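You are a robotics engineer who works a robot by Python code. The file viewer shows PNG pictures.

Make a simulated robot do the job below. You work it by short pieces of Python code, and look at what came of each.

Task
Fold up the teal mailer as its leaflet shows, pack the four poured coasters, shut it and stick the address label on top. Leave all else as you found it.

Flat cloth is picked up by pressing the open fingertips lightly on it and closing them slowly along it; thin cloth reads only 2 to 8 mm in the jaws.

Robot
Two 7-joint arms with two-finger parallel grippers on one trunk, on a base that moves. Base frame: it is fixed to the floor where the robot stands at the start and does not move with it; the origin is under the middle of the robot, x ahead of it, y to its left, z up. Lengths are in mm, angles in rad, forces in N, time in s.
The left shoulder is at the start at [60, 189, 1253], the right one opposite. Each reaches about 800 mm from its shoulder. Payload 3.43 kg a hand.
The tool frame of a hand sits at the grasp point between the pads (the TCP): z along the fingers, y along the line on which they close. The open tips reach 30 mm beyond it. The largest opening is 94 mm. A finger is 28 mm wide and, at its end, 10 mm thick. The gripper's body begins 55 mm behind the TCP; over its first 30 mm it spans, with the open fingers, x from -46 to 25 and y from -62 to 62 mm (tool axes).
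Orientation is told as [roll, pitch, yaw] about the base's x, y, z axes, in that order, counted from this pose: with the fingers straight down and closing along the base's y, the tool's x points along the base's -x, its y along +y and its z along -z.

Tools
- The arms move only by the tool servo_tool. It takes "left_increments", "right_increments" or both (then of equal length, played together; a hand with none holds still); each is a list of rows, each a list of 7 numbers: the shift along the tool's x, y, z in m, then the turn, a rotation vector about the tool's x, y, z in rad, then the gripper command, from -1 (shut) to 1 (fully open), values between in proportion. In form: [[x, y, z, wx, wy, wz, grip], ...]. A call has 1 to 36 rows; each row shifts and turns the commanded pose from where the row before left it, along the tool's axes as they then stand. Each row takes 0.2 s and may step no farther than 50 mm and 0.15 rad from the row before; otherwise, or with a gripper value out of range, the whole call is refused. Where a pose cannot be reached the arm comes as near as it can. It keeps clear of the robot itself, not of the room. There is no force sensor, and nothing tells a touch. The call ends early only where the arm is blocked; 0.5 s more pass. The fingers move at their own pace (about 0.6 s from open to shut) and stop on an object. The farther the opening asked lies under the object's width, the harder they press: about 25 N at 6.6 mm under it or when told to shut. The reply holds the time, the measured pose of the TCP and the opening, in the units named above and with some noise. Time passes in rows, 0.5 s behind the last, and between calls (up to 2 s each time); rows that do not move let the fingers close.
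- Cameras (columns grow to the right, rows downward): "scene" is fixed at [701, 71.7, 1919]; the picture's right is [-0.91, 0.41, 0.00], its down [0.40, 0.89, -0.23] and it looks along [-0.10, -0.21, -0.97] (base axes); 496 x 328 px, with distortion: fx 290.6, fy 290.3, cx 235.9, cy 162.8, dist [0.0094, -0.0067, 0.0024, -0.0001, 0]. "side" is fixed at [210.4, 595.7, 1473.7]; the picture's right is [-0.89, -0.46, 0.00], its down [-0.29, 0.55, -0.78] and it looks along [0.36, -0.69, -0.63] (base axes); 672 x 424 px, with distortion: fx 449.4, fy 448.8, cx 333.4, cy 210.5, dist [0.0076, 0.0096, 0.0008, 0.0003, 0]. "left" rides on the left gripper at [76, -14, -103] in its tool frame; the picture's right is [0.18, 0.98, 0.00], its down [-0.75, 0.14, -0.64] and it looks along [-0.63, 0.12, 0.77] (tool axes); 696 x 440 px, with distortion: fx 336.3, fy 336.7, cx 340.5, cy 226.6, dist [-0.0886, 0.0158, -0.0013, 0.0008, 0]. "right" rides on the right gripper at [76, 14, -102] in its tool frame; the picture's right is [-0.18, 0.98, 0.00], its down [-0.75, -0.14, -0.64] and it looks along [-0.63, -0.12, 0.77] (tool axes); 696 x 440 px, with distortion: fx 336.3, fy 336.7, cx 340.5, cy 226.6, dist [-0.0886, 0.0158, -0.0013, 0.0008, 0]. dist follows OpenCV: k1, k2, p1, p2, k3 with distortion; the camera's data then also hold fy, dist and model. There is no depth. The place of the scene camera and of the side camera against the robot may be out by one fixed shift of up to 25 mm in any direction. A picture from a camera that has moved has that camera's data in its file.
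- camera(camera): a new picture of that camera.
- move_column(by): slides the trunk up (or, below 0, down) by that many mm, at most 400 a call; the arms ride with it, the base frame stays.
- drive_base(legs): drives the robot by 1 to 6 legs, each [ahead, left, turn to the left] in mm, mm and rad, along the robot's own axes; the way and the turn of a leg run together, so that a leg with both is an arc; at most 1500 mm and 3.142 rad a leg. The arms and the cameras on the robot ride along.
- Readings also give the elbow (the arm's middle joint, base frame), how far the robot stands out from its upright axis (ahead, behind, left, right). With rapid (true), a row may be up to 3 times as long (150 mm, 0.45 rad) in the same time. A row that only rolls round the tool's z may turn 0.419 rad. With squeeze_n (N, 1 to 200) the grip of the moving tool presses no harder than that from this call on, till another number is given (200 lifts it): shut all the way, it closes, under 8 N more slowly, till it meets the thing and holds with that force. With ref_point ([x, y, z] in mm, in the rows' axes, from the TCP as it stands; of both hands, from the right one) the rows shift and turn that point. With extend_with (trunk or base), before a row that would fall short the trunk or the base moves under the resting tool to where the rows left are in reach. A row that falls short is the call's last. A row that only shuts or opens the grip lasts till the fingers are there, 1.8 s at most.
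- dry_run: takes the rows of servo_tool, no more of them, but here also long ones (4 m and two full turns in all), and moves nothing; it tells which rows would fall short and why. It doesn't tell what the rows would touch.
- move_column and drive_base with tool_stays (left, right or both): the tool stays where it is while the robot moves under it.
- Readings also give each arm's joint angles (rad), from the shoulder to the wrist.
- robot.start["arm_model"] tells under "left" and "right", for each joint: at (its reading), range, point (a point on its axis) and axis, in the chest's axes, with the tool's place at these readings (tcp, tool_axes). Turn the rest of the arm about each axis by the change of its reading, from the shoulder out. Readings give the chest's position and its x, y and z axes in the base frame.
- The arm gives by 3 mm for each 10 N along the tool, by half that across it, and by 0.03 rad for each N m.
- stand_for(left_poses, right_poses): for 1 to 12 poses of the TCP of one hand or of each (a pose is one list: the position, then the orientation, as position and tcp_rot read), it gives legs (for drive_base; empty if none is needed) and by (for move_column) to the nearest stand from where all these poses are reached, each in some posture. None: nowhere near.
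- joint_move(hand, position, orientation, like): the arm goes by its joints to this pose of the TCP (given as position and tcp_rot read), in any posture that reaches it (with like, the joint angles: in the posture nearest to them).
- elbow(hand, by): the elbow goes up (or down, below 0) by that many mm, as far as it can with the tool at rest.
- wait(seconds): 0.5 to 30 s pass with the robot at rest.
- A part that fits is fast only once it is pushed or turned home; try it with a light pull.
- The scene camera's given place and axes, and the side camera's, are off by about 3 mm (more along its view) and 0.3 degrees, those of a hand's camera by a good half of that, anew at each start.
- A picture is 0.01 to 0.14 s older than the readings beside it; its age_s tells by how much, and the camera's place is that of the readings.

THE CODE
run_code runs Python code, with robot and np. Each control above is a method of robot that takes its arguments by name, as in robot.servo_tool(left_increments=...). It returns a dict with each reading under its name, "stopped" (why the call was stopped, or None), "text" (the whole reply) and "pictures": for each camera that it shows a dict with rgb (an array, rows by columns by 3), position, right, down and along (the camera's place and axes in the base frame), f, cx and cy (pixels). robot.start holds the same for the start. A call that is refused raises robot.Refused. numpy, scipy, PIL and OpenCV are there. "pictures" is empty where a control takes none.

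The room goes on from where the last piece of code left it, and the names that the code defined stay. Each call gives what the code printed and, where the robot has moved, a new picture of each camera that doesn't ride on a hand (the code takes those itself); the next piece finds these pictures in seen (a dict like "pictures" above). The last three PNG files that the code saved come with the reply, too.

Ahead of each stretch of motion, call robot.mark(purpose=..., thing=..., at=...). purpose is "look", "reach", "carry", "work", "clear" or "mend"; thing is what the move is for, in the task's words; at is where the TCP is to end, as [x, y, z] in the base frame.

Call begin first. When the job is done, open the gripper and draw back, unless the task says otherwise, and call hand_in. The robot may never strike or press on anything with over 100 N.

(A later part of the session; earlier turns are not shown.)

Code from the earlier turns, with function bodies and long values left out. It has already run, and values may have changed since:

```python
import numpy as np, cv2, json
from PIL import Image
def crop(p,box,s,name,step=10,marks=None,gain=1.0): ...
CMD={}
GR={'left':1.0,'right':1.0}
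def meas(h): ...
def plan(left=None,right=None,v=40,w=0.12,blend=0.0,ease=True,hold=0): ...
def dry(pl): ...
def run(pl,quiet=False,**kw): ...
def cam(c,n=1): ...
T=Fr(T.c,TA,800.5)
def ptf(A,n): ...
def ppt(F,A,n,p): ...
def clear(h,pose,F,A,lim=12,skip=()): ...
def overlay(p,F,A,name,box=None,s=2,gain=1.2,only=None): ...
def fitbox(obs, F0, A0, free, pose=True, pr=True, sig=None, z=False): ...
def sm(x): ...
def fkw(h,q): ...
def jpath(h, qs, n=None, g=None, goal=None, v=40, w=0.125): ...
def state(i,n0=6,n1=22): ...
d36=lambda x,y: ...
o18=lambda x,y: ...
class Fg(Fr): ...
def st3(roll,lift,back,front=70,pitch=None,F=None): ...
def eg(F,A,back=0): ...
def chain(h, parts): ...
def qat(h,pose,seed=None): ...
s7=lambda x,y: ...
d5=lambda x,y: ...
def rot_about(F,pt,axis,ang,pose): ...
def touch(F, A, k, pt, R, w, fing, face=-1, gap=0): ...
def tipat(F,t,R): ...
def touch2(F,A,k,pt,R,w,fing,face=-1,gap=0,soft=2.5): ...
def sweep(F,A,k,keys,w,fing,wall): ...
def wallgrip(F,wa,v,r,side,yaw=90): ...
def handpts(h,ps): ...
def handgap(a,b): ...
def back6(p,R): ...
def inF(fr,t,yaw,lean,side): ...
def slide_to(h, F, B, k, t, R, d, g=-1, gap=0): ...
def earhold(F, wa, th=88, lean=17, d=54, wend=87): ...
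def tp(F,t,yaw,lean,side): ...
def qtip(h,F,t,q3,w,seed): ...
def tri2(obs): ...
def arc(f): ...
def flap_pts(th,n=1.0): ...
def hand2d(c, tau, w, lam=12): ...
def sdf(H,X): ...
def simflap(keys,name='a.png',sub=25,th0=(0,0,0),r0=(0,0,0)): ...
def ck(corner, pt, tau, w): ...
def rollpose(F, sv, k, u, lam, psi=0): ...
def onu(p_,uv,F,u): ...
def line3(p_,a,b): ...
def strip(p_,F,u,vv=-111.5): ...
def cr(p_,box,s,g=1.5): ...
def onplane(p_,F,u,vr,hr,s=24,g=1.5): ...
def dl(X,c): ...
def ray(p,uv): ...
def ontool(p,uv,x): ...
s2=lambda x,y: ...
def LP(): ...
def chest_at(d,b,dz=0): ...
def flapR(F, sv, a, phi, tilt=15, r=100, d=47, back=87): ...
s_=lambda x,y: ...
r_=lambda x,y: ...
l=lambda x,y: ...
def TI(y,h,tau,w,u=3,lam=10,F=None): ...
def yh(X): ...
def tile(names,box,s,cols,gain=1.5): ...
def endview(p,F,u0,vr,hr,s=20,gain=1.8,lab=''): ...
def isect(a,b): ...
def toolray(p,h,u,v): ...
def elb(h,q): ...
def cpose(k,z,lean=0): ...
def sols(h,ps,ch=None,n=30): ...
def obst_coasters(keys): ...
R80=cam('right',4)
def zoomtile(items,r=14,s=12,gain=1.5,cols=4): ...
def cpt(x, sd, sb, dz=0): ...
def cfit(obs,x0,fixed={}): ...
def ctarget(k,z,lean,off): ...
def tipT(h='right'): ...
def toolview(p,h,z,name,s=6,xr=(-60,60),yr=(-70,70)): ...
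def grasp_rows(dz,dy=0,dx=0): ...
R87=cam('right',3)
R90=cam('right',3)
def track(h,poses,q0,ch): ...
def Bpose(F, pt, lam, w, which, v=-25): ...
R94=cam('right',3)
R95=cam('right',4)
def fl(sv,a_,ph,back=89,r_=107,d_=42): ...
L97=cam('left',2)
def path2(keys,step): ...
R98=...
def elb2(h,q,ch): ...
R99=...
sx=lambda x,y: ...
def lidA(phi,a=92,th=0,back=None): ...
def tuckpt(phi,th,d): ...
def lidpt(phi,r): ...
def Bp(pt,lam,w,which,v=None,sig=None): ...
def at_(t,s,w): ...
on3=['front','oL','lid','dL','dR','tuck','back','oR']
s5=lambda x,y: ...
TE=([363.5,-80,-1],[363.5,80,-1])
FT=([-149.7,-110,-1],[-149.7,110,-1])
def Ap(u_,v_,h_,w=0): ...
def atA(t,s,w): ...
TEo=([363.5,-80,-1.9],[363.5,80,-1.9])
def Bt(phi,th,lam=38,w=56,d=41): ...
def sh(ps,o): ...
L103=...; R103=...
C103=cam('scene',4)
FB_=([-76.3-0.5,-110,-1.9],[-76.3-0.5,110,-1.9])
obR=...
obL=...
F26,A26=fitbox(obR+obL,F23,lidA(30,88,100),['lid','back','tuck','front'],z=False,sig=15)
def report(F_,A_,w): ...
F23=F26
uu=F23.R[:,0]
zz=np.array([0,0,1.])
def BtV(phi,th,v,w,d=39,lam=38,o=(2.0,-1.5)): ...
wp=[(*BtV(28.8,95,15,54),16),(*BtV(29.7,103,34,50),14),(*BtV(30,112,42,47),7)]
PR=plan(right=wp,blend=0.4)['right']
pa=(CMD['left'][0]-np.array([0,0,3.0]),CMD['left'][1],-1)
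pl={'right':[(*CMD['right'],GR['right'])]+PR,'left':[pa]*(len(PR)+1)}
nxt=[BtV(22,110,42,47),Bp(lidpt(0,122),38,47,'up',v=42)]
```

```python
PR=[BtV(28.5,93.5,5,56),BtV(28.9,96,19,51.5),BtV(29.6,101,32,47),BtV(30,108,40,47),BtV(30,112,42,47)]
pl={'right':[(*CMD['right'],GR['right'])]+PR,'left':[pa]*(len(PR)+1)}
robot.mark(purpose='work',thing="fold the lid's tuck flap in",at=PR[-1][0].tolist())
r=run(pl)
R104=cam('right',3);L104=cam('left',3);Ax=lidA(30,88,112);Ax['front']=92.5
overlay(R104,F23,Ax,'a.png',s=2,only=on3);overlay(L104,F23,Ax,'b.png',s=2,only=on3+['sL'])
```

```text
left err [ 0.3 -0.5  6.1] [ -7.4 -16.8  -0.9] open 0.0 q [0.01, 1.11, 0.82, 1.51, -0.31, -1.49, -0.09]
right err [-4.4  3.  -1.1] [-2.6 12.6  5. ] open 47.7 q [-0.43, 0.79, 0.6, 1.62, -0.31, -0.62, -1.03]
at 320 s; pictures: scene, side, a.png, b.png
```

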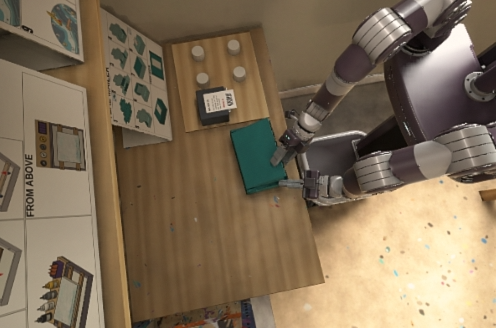

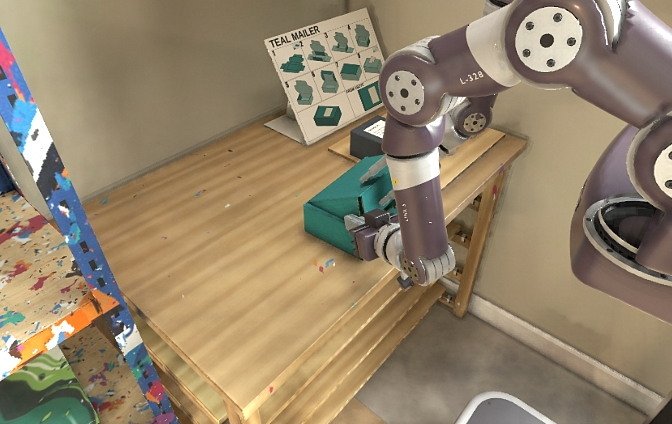

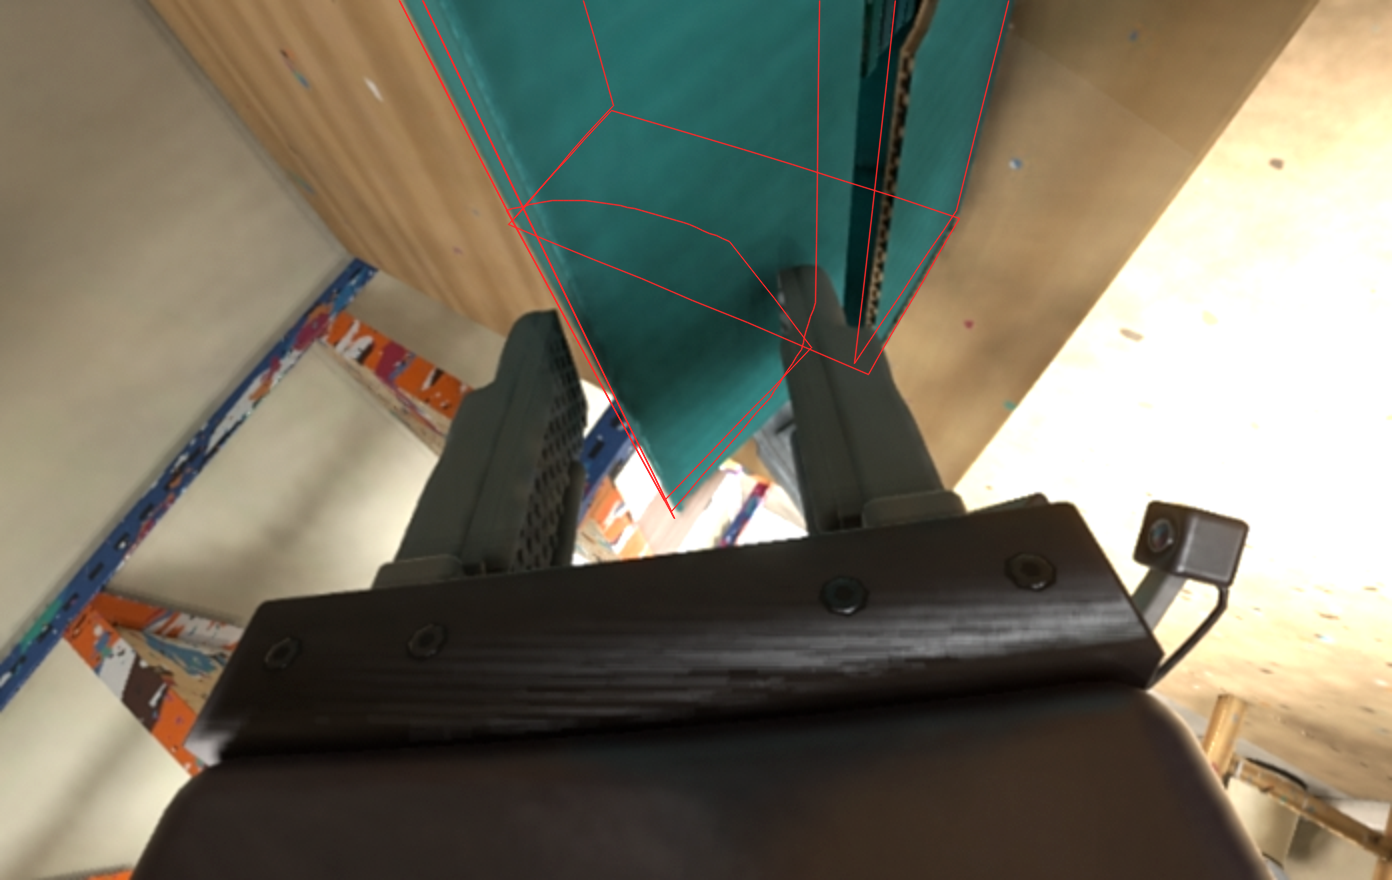

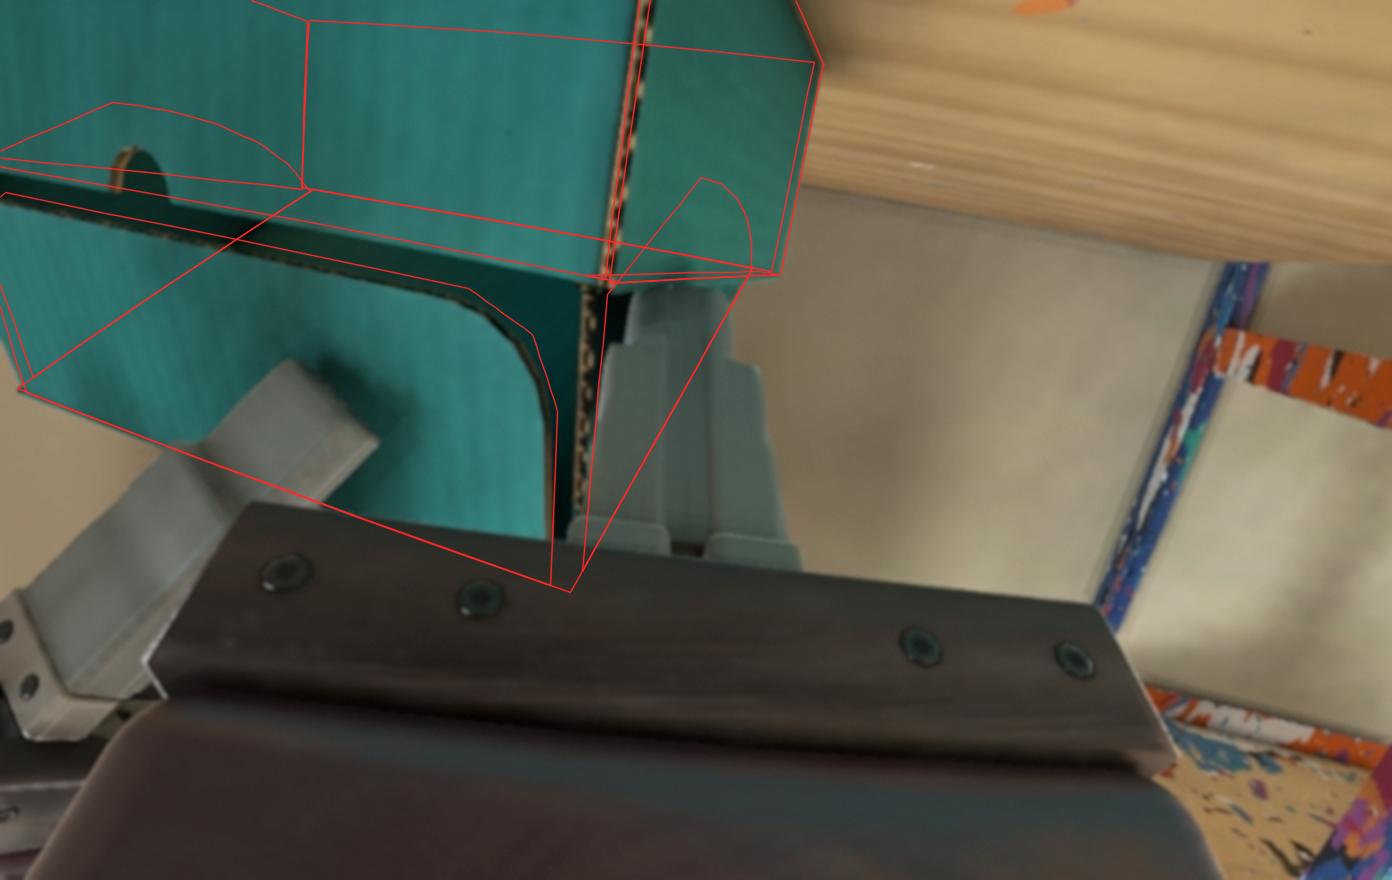

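```python
crop(R104,(200,0,510,270),4.4,'a.png',gain=1.8)
h2=lambda x,y:(x/2-.25,y/2-.25)
obR=[(R104,'tuck',TEo,h2(861,80)),(R104,'tuck',TEo,h2(846,290)),(R104,'lid',([297.3,-100,-1.5],[297.3,100,-1.5]),h2(442,10)),(R104,'lid',[297.3,106.8,-1.9],h2(679,514)),(R104,'back',([149,-110,-2],[149,110,-2]),h2(408,4)),(R104,'oL',[-78,117,-1],h2(957,226)),(R104,'front',FB_,h2(1014,4)),(R104,'front',FT,h2(905,70)),(R104,'front',FT,h2(872,318))]
obL=[(L104,'oL',[-78,190.3,-1],h2(605,286)),(L104,'oL',([-78,117,-1],[-78,190.3,-1]),h2(642,4)),(L104,'oL',[78,190.3,-1.9],h2(783,275)),(L104,'oL',[78,117,-1.9],h2(824,66)),(L104,'front',([-149.7,-110,-1.9],[-149.7,110,-1.9]),h2(400,245)),(L104,'front',[-149.7,0,-1.9],h2(140,196)),(L104,'tuck',TE,h2(40,206)),(L104,'tuck',TE,h2(400,287)),(L104,'lid',([297.3,-100,-1.5],[297.3,100,-1.5]),h2(150,442)),(L104,'lid',[297.3,-106.8,-1.5],h2(19,392))]
F27,A27=fitbox(obR+obL,F23,Ax,['lid','back','tuck','front'],z=False,sig=10);print(180-A27['back']-A27['lid'])
report(F27,A27,47.5)
```

```text
shift [ 0.1 -1.   0. ] turn 0.3 {'lid': 57.6, 'back': 92.8, 'tuck': 107.9, 'front': 90.9} res [ 0.5  0.4 -3.  -0.2  3.7 -2.8  1.7 -4.3  0.3 -0.8 -0.3  0.1 -1.8  1.4 -0.  -0.   1.2 -0.9  1.5 -5.3 -2.2  1.1  3.7 -0.7 -4.5 -1.6] T [ 140.1 -475.6    1.9] 4.5
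29.56764804138411
crease [-55.3   0.  147.4] tip [-71.5  -0.   81.3] front top [-75.2  -0.   73.4] hinge [72.7  0.  72.6]
inner [-64.2  45.4 105.7] tuck [40.8 45.4  0.3] lid [135.4  45.4  38.8]
outer [-71.6  45.4 100.1] tuck [47.8 45.4 -5.8] lid [139.1  45.4  47.3]
upper [-26.4  45.5 134.5] tuck [ 5.  45.5 31.5] lid [116.8  45.5  -4.9]
left contact [-42.1 121.6  72.3]
at 320 s; pictures: a.png
```

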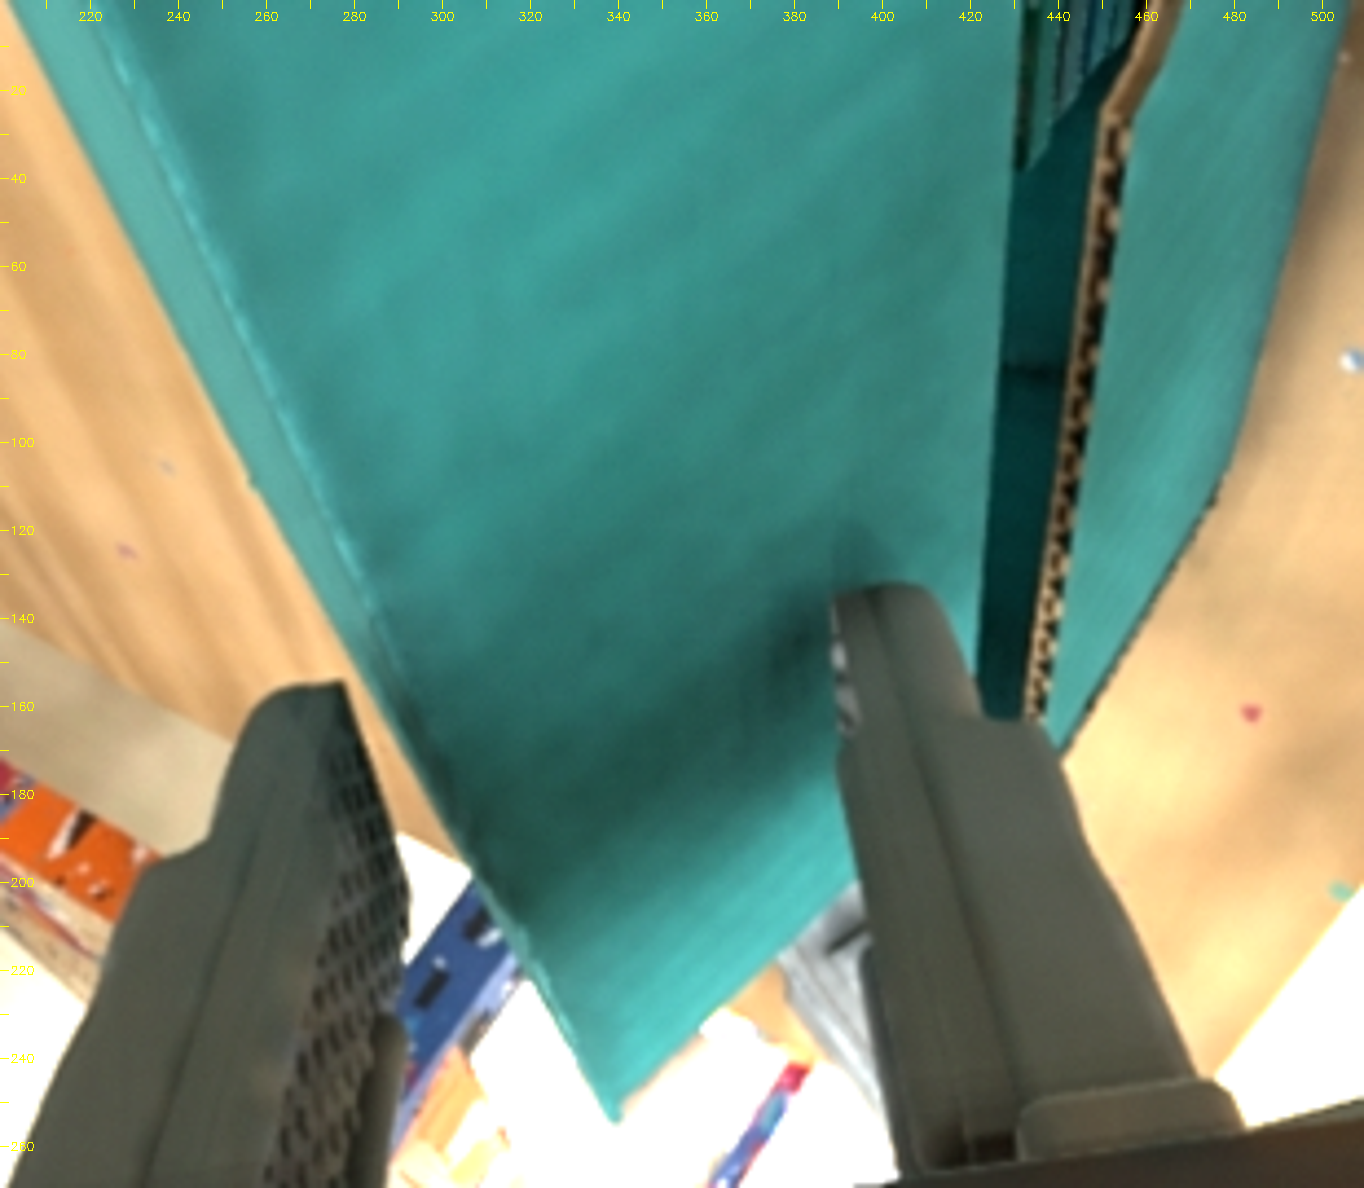

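```python
F23=F27;BK=92.3;uu=F23.R[:,0]
p,R=CMD['right'];g=GR['right']
PR=[(p+uu*a-zz*b,R,g) for a,b in [(2.0,1.5),(2.8,7),(1.5,14),(-1.5,20)]]
pl={'right':PR};rr=dry(pl)
if 'every row is in reach' in rr['text']:
    robot.mark(purpose='work',thing="shut the lid, tuck flap inside the front wall",at=PR[-1][0].tolist())
    r=run(pl)
    R105=cam('right',3);L105=cam('left',3);Ax=lidA(21,88,109);Ax['front']=91
    overlay(R105,F23,Ax,'a.png',s=2,only=on3);overlay(L105,F23,Ax,'b.png',s=2,only=on3+['sL']);report(F23,Ax,47.5)
```

```text
4 rows; dry: every row is in reach
left err [ 0.4 -0.1  6.1] [ -6.8 -17.2   0.9] open 0.0 q [0.01, 1.11, 0.82, 1.51, -0.31, -1.49, -0.09]
right err [-1.1  3.1  3.8] [ 2.1 -3.1  5.6] open 48.6 q [-0.43, 0.85, 0.61, 1.57, -0.3, -0.66, -1.05]
crease [-64.4   0.  127.6] tip [-69.3  -0.   59.7] front top [-75.   -0.   73.4] hinge [73.4 -0.  72.6]
inner [-61.9  46.3  90.7] tuck [35.  46.3  4.4] lid [132.8  46.3  31.7]
outer [-69.2  46.3  84.9] tuck [41.  46.3 -2.7] lid [137.5  46.3  39.6]
upper [-24.6  46.2 120. ] tuck [ 4.4 46.2 40.7] lid [108.4  46.2  -9.1]
left contact [-42.  122.1  72.3]
at 321 s; pictures: scene, side, a.png, b.png
```

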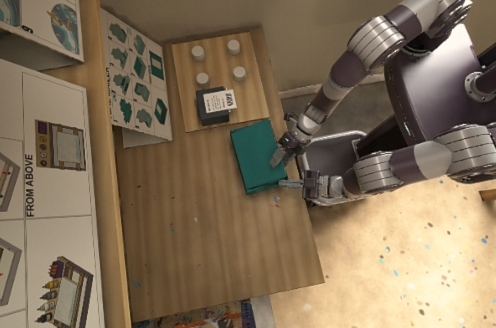

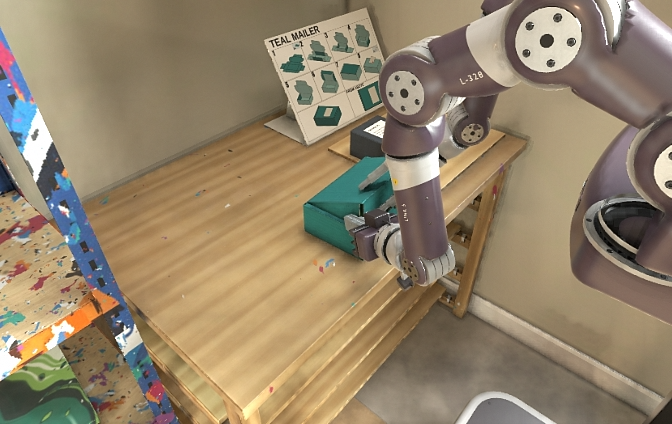

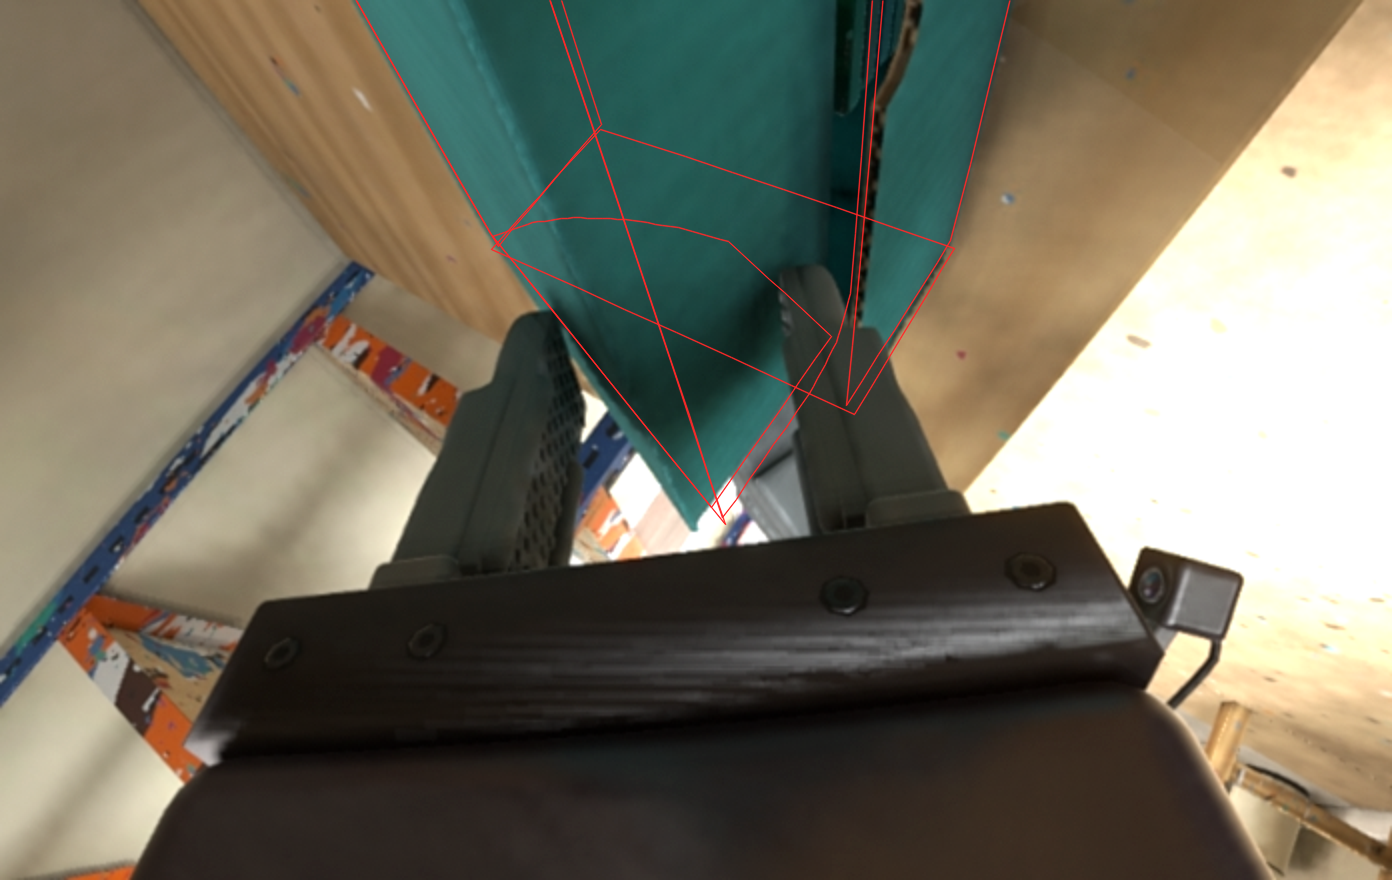

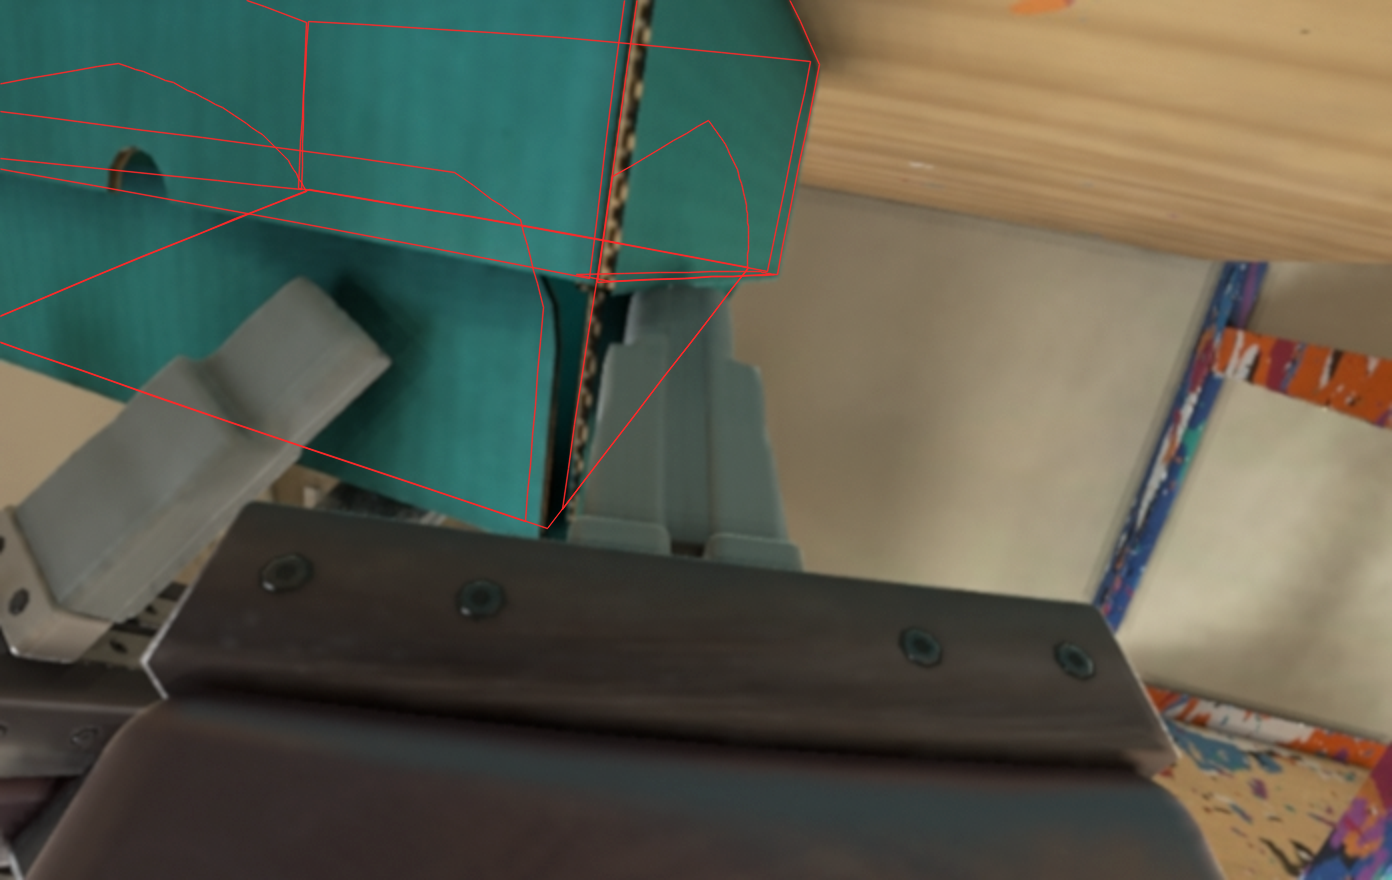

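```python
p,R=CMD['right'];g=GR['right']
PR=[(p+uu*a-zz*b,R,g) for a,b in [(-4,2.5),(-14,3.5),(-23,5),(-26,14),(-26,27),(-26,39),(-26,46),(-26,49.5)]]
for ps in PR: print(clear('right',ps,F23,lidA(10,88,100),10,skip=('lid','tuck')),handgap((*meas('left'),-1),ps))
pl={'right':PR};rr=dry(pl)
if 'every row is in reach' in rr['text']:
    robot.mark(purpose='work',thing="press the lid shut",at=PR[-1][0].tolist())
    r=run(pl)
    R106=cam('right',3);L106=cam('left',3);Ax=lidA(-1,90,90);Ax['front']=90
    overlay(R106,F23,Ax,'a.png',s=2,only=on3);overlay(L106,F23,Ax,'b.png',s=2,only=on3+['sL']);report(F23,Ax,47.5)
```

```text
{'f+/front': 6.1} 26.6
{'f+/front': 4.4} 28.9
{'f+/front': 8.6} 30.6
{'f+/front': 7.5} 28.6
{'f+/front': 7.5} 25.5
{'f+/front': 7.5} 26.0
{'f+/front': 7.5} 27.4
{'f+/front': 7.5} 27.9
8 rows; dry: every row is in reach
left err [ 0.2 -0.8  6.2] [ -6.2 -17.5  -3.2] open 0.0 q [0.01, 1.11, 0.82, 1.51, -0.31, -1.49, -0.09]
right err [-2.7  3.1  1.4] [-4.5 -7.6  5.3] open 48.1 q [-0.46, 0.96, 0.68, 1.5, -0.23, -0.77, -1.11]
crease [-74.9  -0.   72. ] tip [-75.6  -0.    3.8] front top [-76.3   0.   73.4] hinge [73.4 -0.  72.6]
inner [-89.3  45.8  38.8] tuck [ 31.   45.8 -14.9] lid [163.2  45.8  31. ]
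outer [-96.6  45.8  33. ] tuck [ 36.7  45.8 -22.3] lid [170.6  45.8  36.7]
upper [-52.1  45.9  68.3] tuck [ 2.1 45.9 22.8] lid [125.5  45.9   2.1]
left contact [-42.1 121.3  72.4]
at 323 s; pictures: scene, side, a.png, b.png
```

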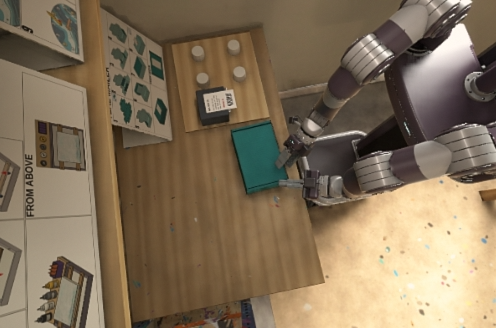

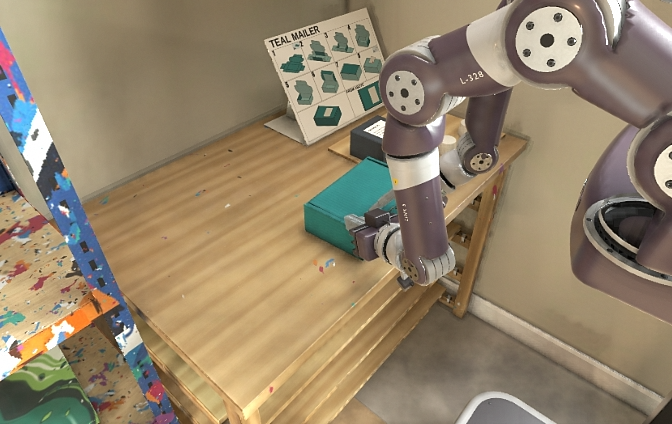

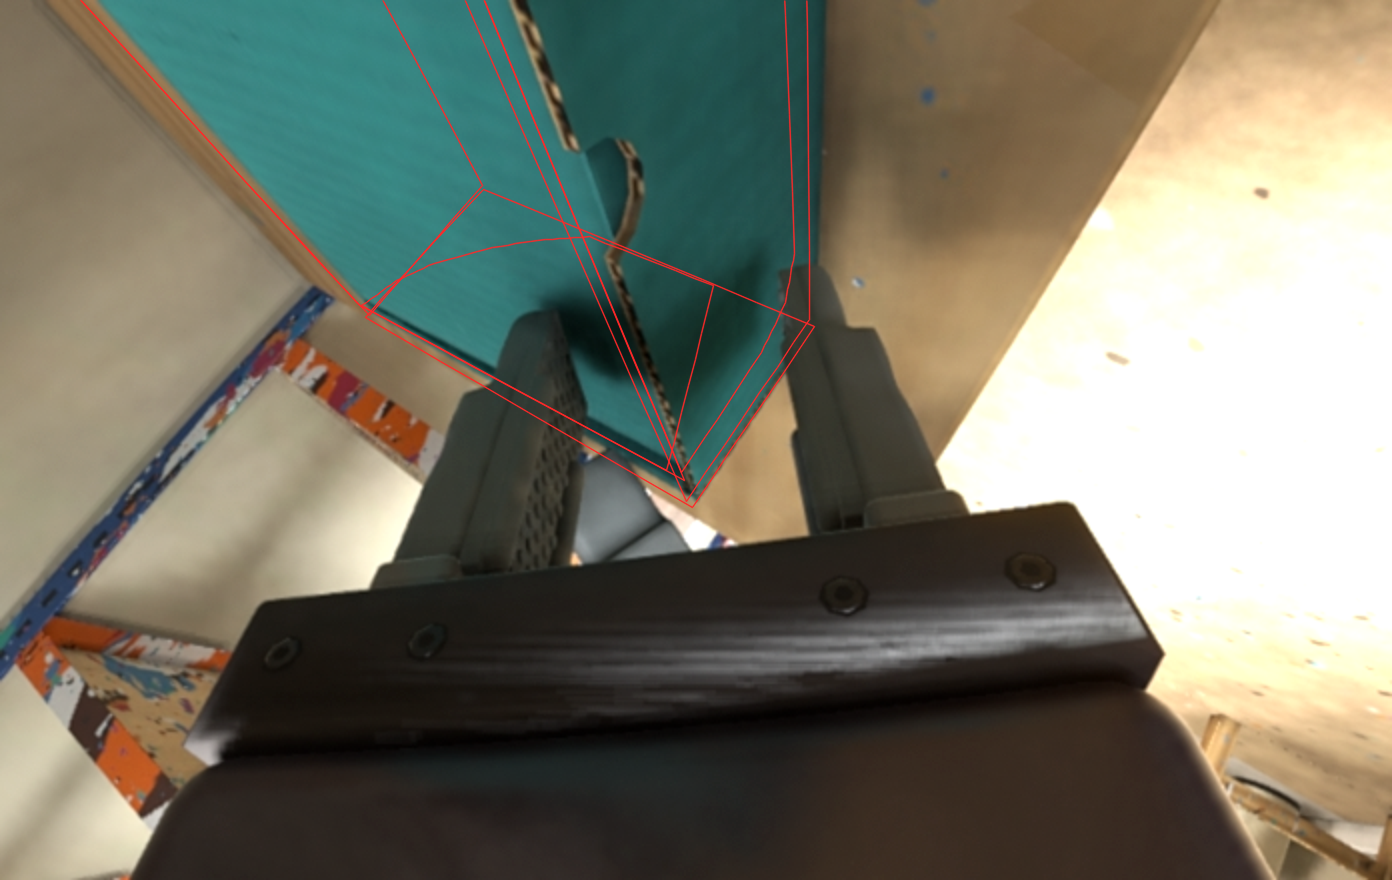

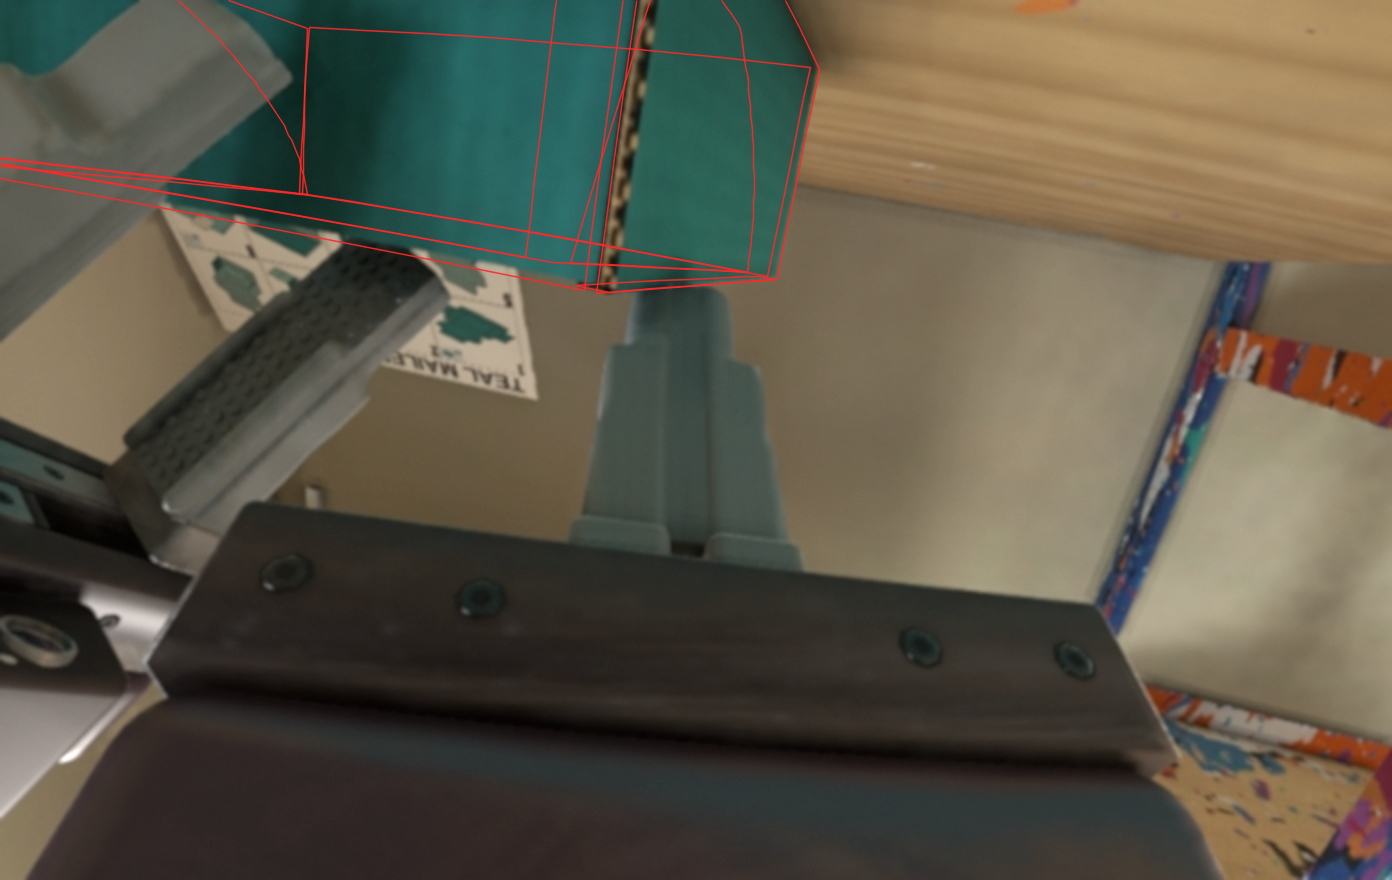

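```python
Image.fromarray(zoomtile([(R94,(107,149)),(R94,(222,157)),(R94,(117,252)),(R98,(126,122)),(R98,(212,95)),(R98,(273,124)),(R98,(210,142)),(R95,(55,228)),(R95,(76,301)),(R87,(568,185)),(R80,(549,199)),(R80,(646,321))],gain=1.0)).save('a.png')
crop(R99,(70,0,260,165),7,'b.png',gain=1.5)
crop(R98,(100,0,330,160),6,'c.png',gain=1.3)
```

```text
at 323 s; pictures: a.png, b.png, c.png
```

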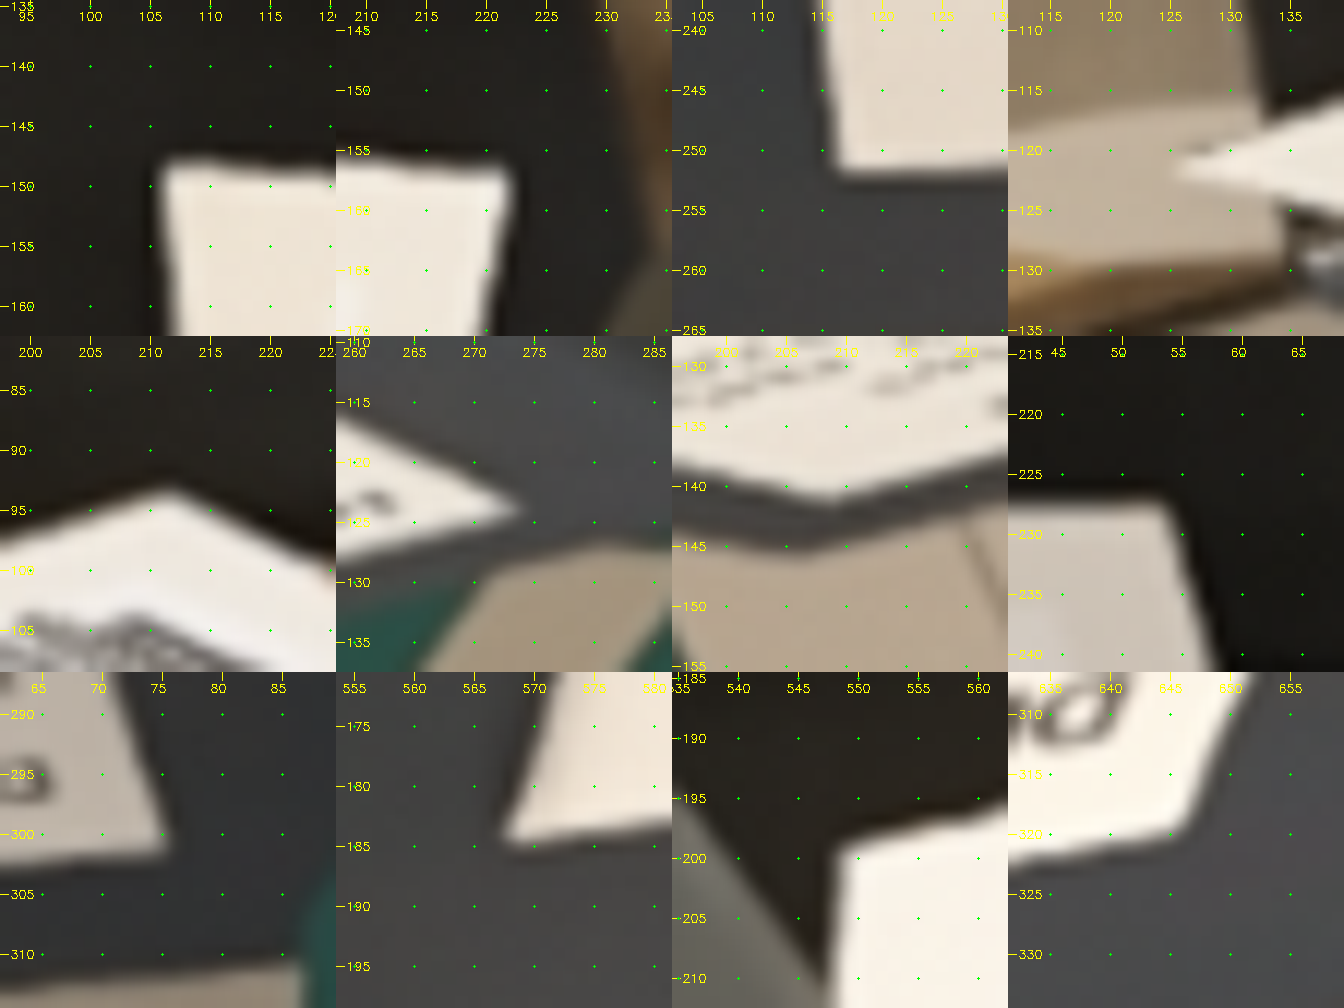

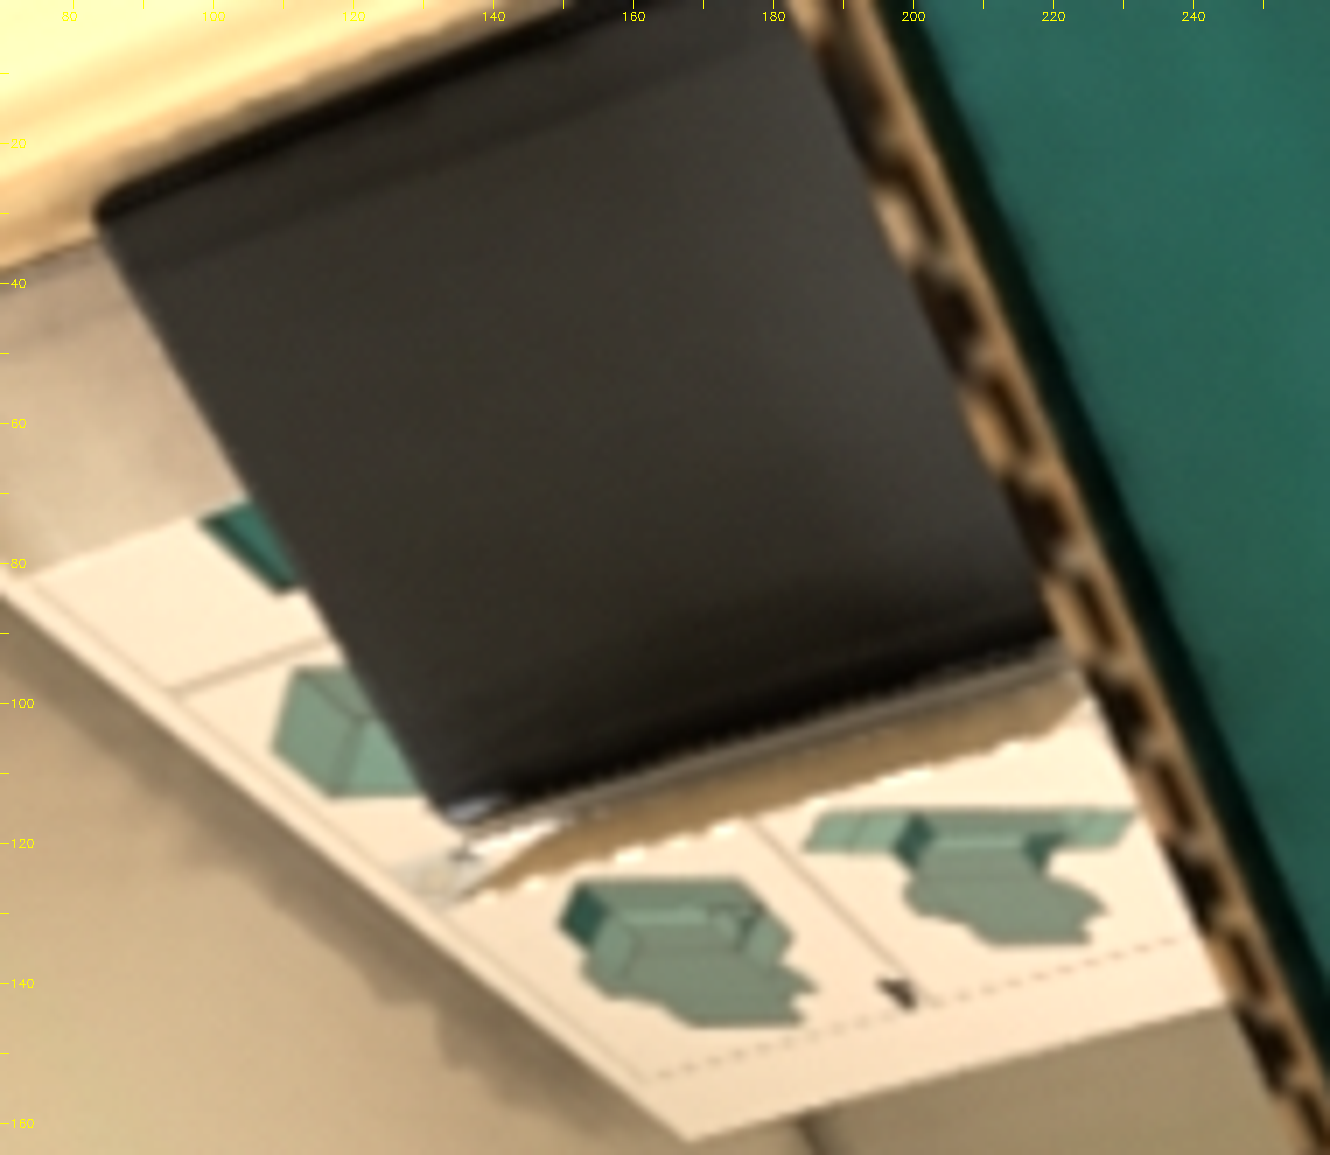

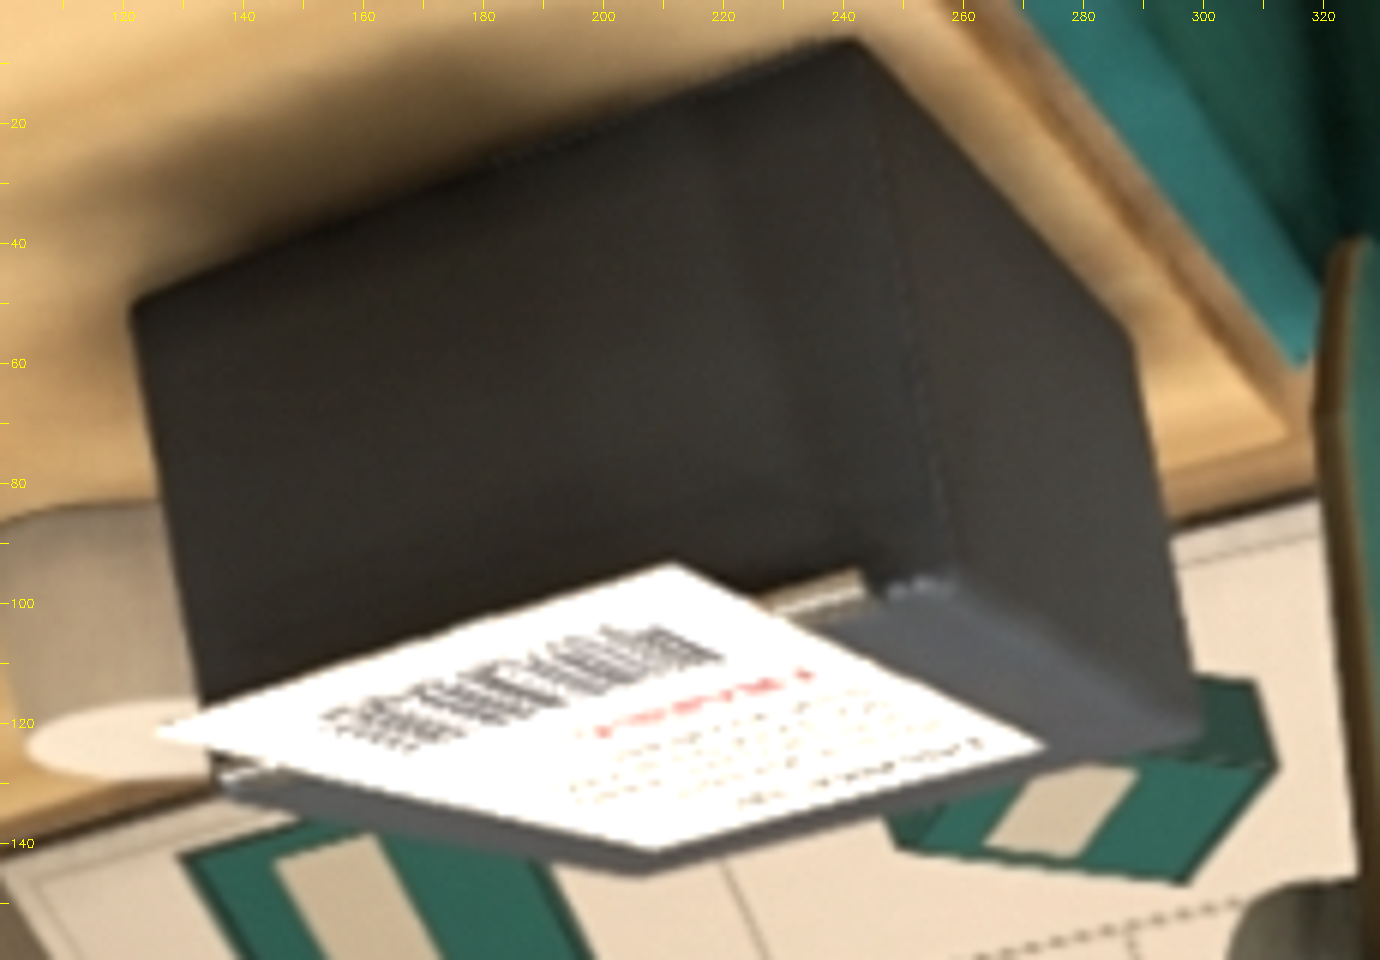

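```python
LC={}
for nm,ob in [('nearR',[(R94,(106,148)),(R98,(124.5,121.6)),(R80,(548.5,199)),(R99,(137,127.3))]),('nearL',[(R94,(222.2,156.7)),(R98,(211.5,93.2)),(R95,(53.8,227.3)),(R99,(219,104))]),('farR',[(R94,(116.5,251.7)),(R98,(209,141.6)),(R87,(567.5,184.8))]),('farL',[(R98,(274.5,124)),(R95,(75.6,301.5)),(R80,(646,319.8))])]:
    X,res=tri2(ob);LC[nm]=T.l(X);print(nm,LC[nm].round(1),res)
crop(R98,(120,125,215,190),12,'a.png',gain=1.3,step=5)
crop(R90,(575,275,696,385),10,'b.png',gain=1.3,step=5)
crop(L97,(390,205,510,300),10,'c.png',gain=1.3,step=5)
```

```text
nearR [ 187.3 -743.9   82.3] [-1.   1.  -1.8 -1.   3.7  2.  -3.9 -1.8]
nearL [ 184.8 -667.    83.5] [-0.1 -0.6 -2.3  0.4  0.6  1.2  1.6 -1. ]
farR [ 301.3 -744.4   82.2] [-1.  -1.  -2.2 -2.3  1.2  1.4]
farL [ 302.6 -667.8   82.7] [-1.5 -1.2  0.6  0.2  0.4  0.8]
at 323 s; pictures: a.png, b.png, c.png
```

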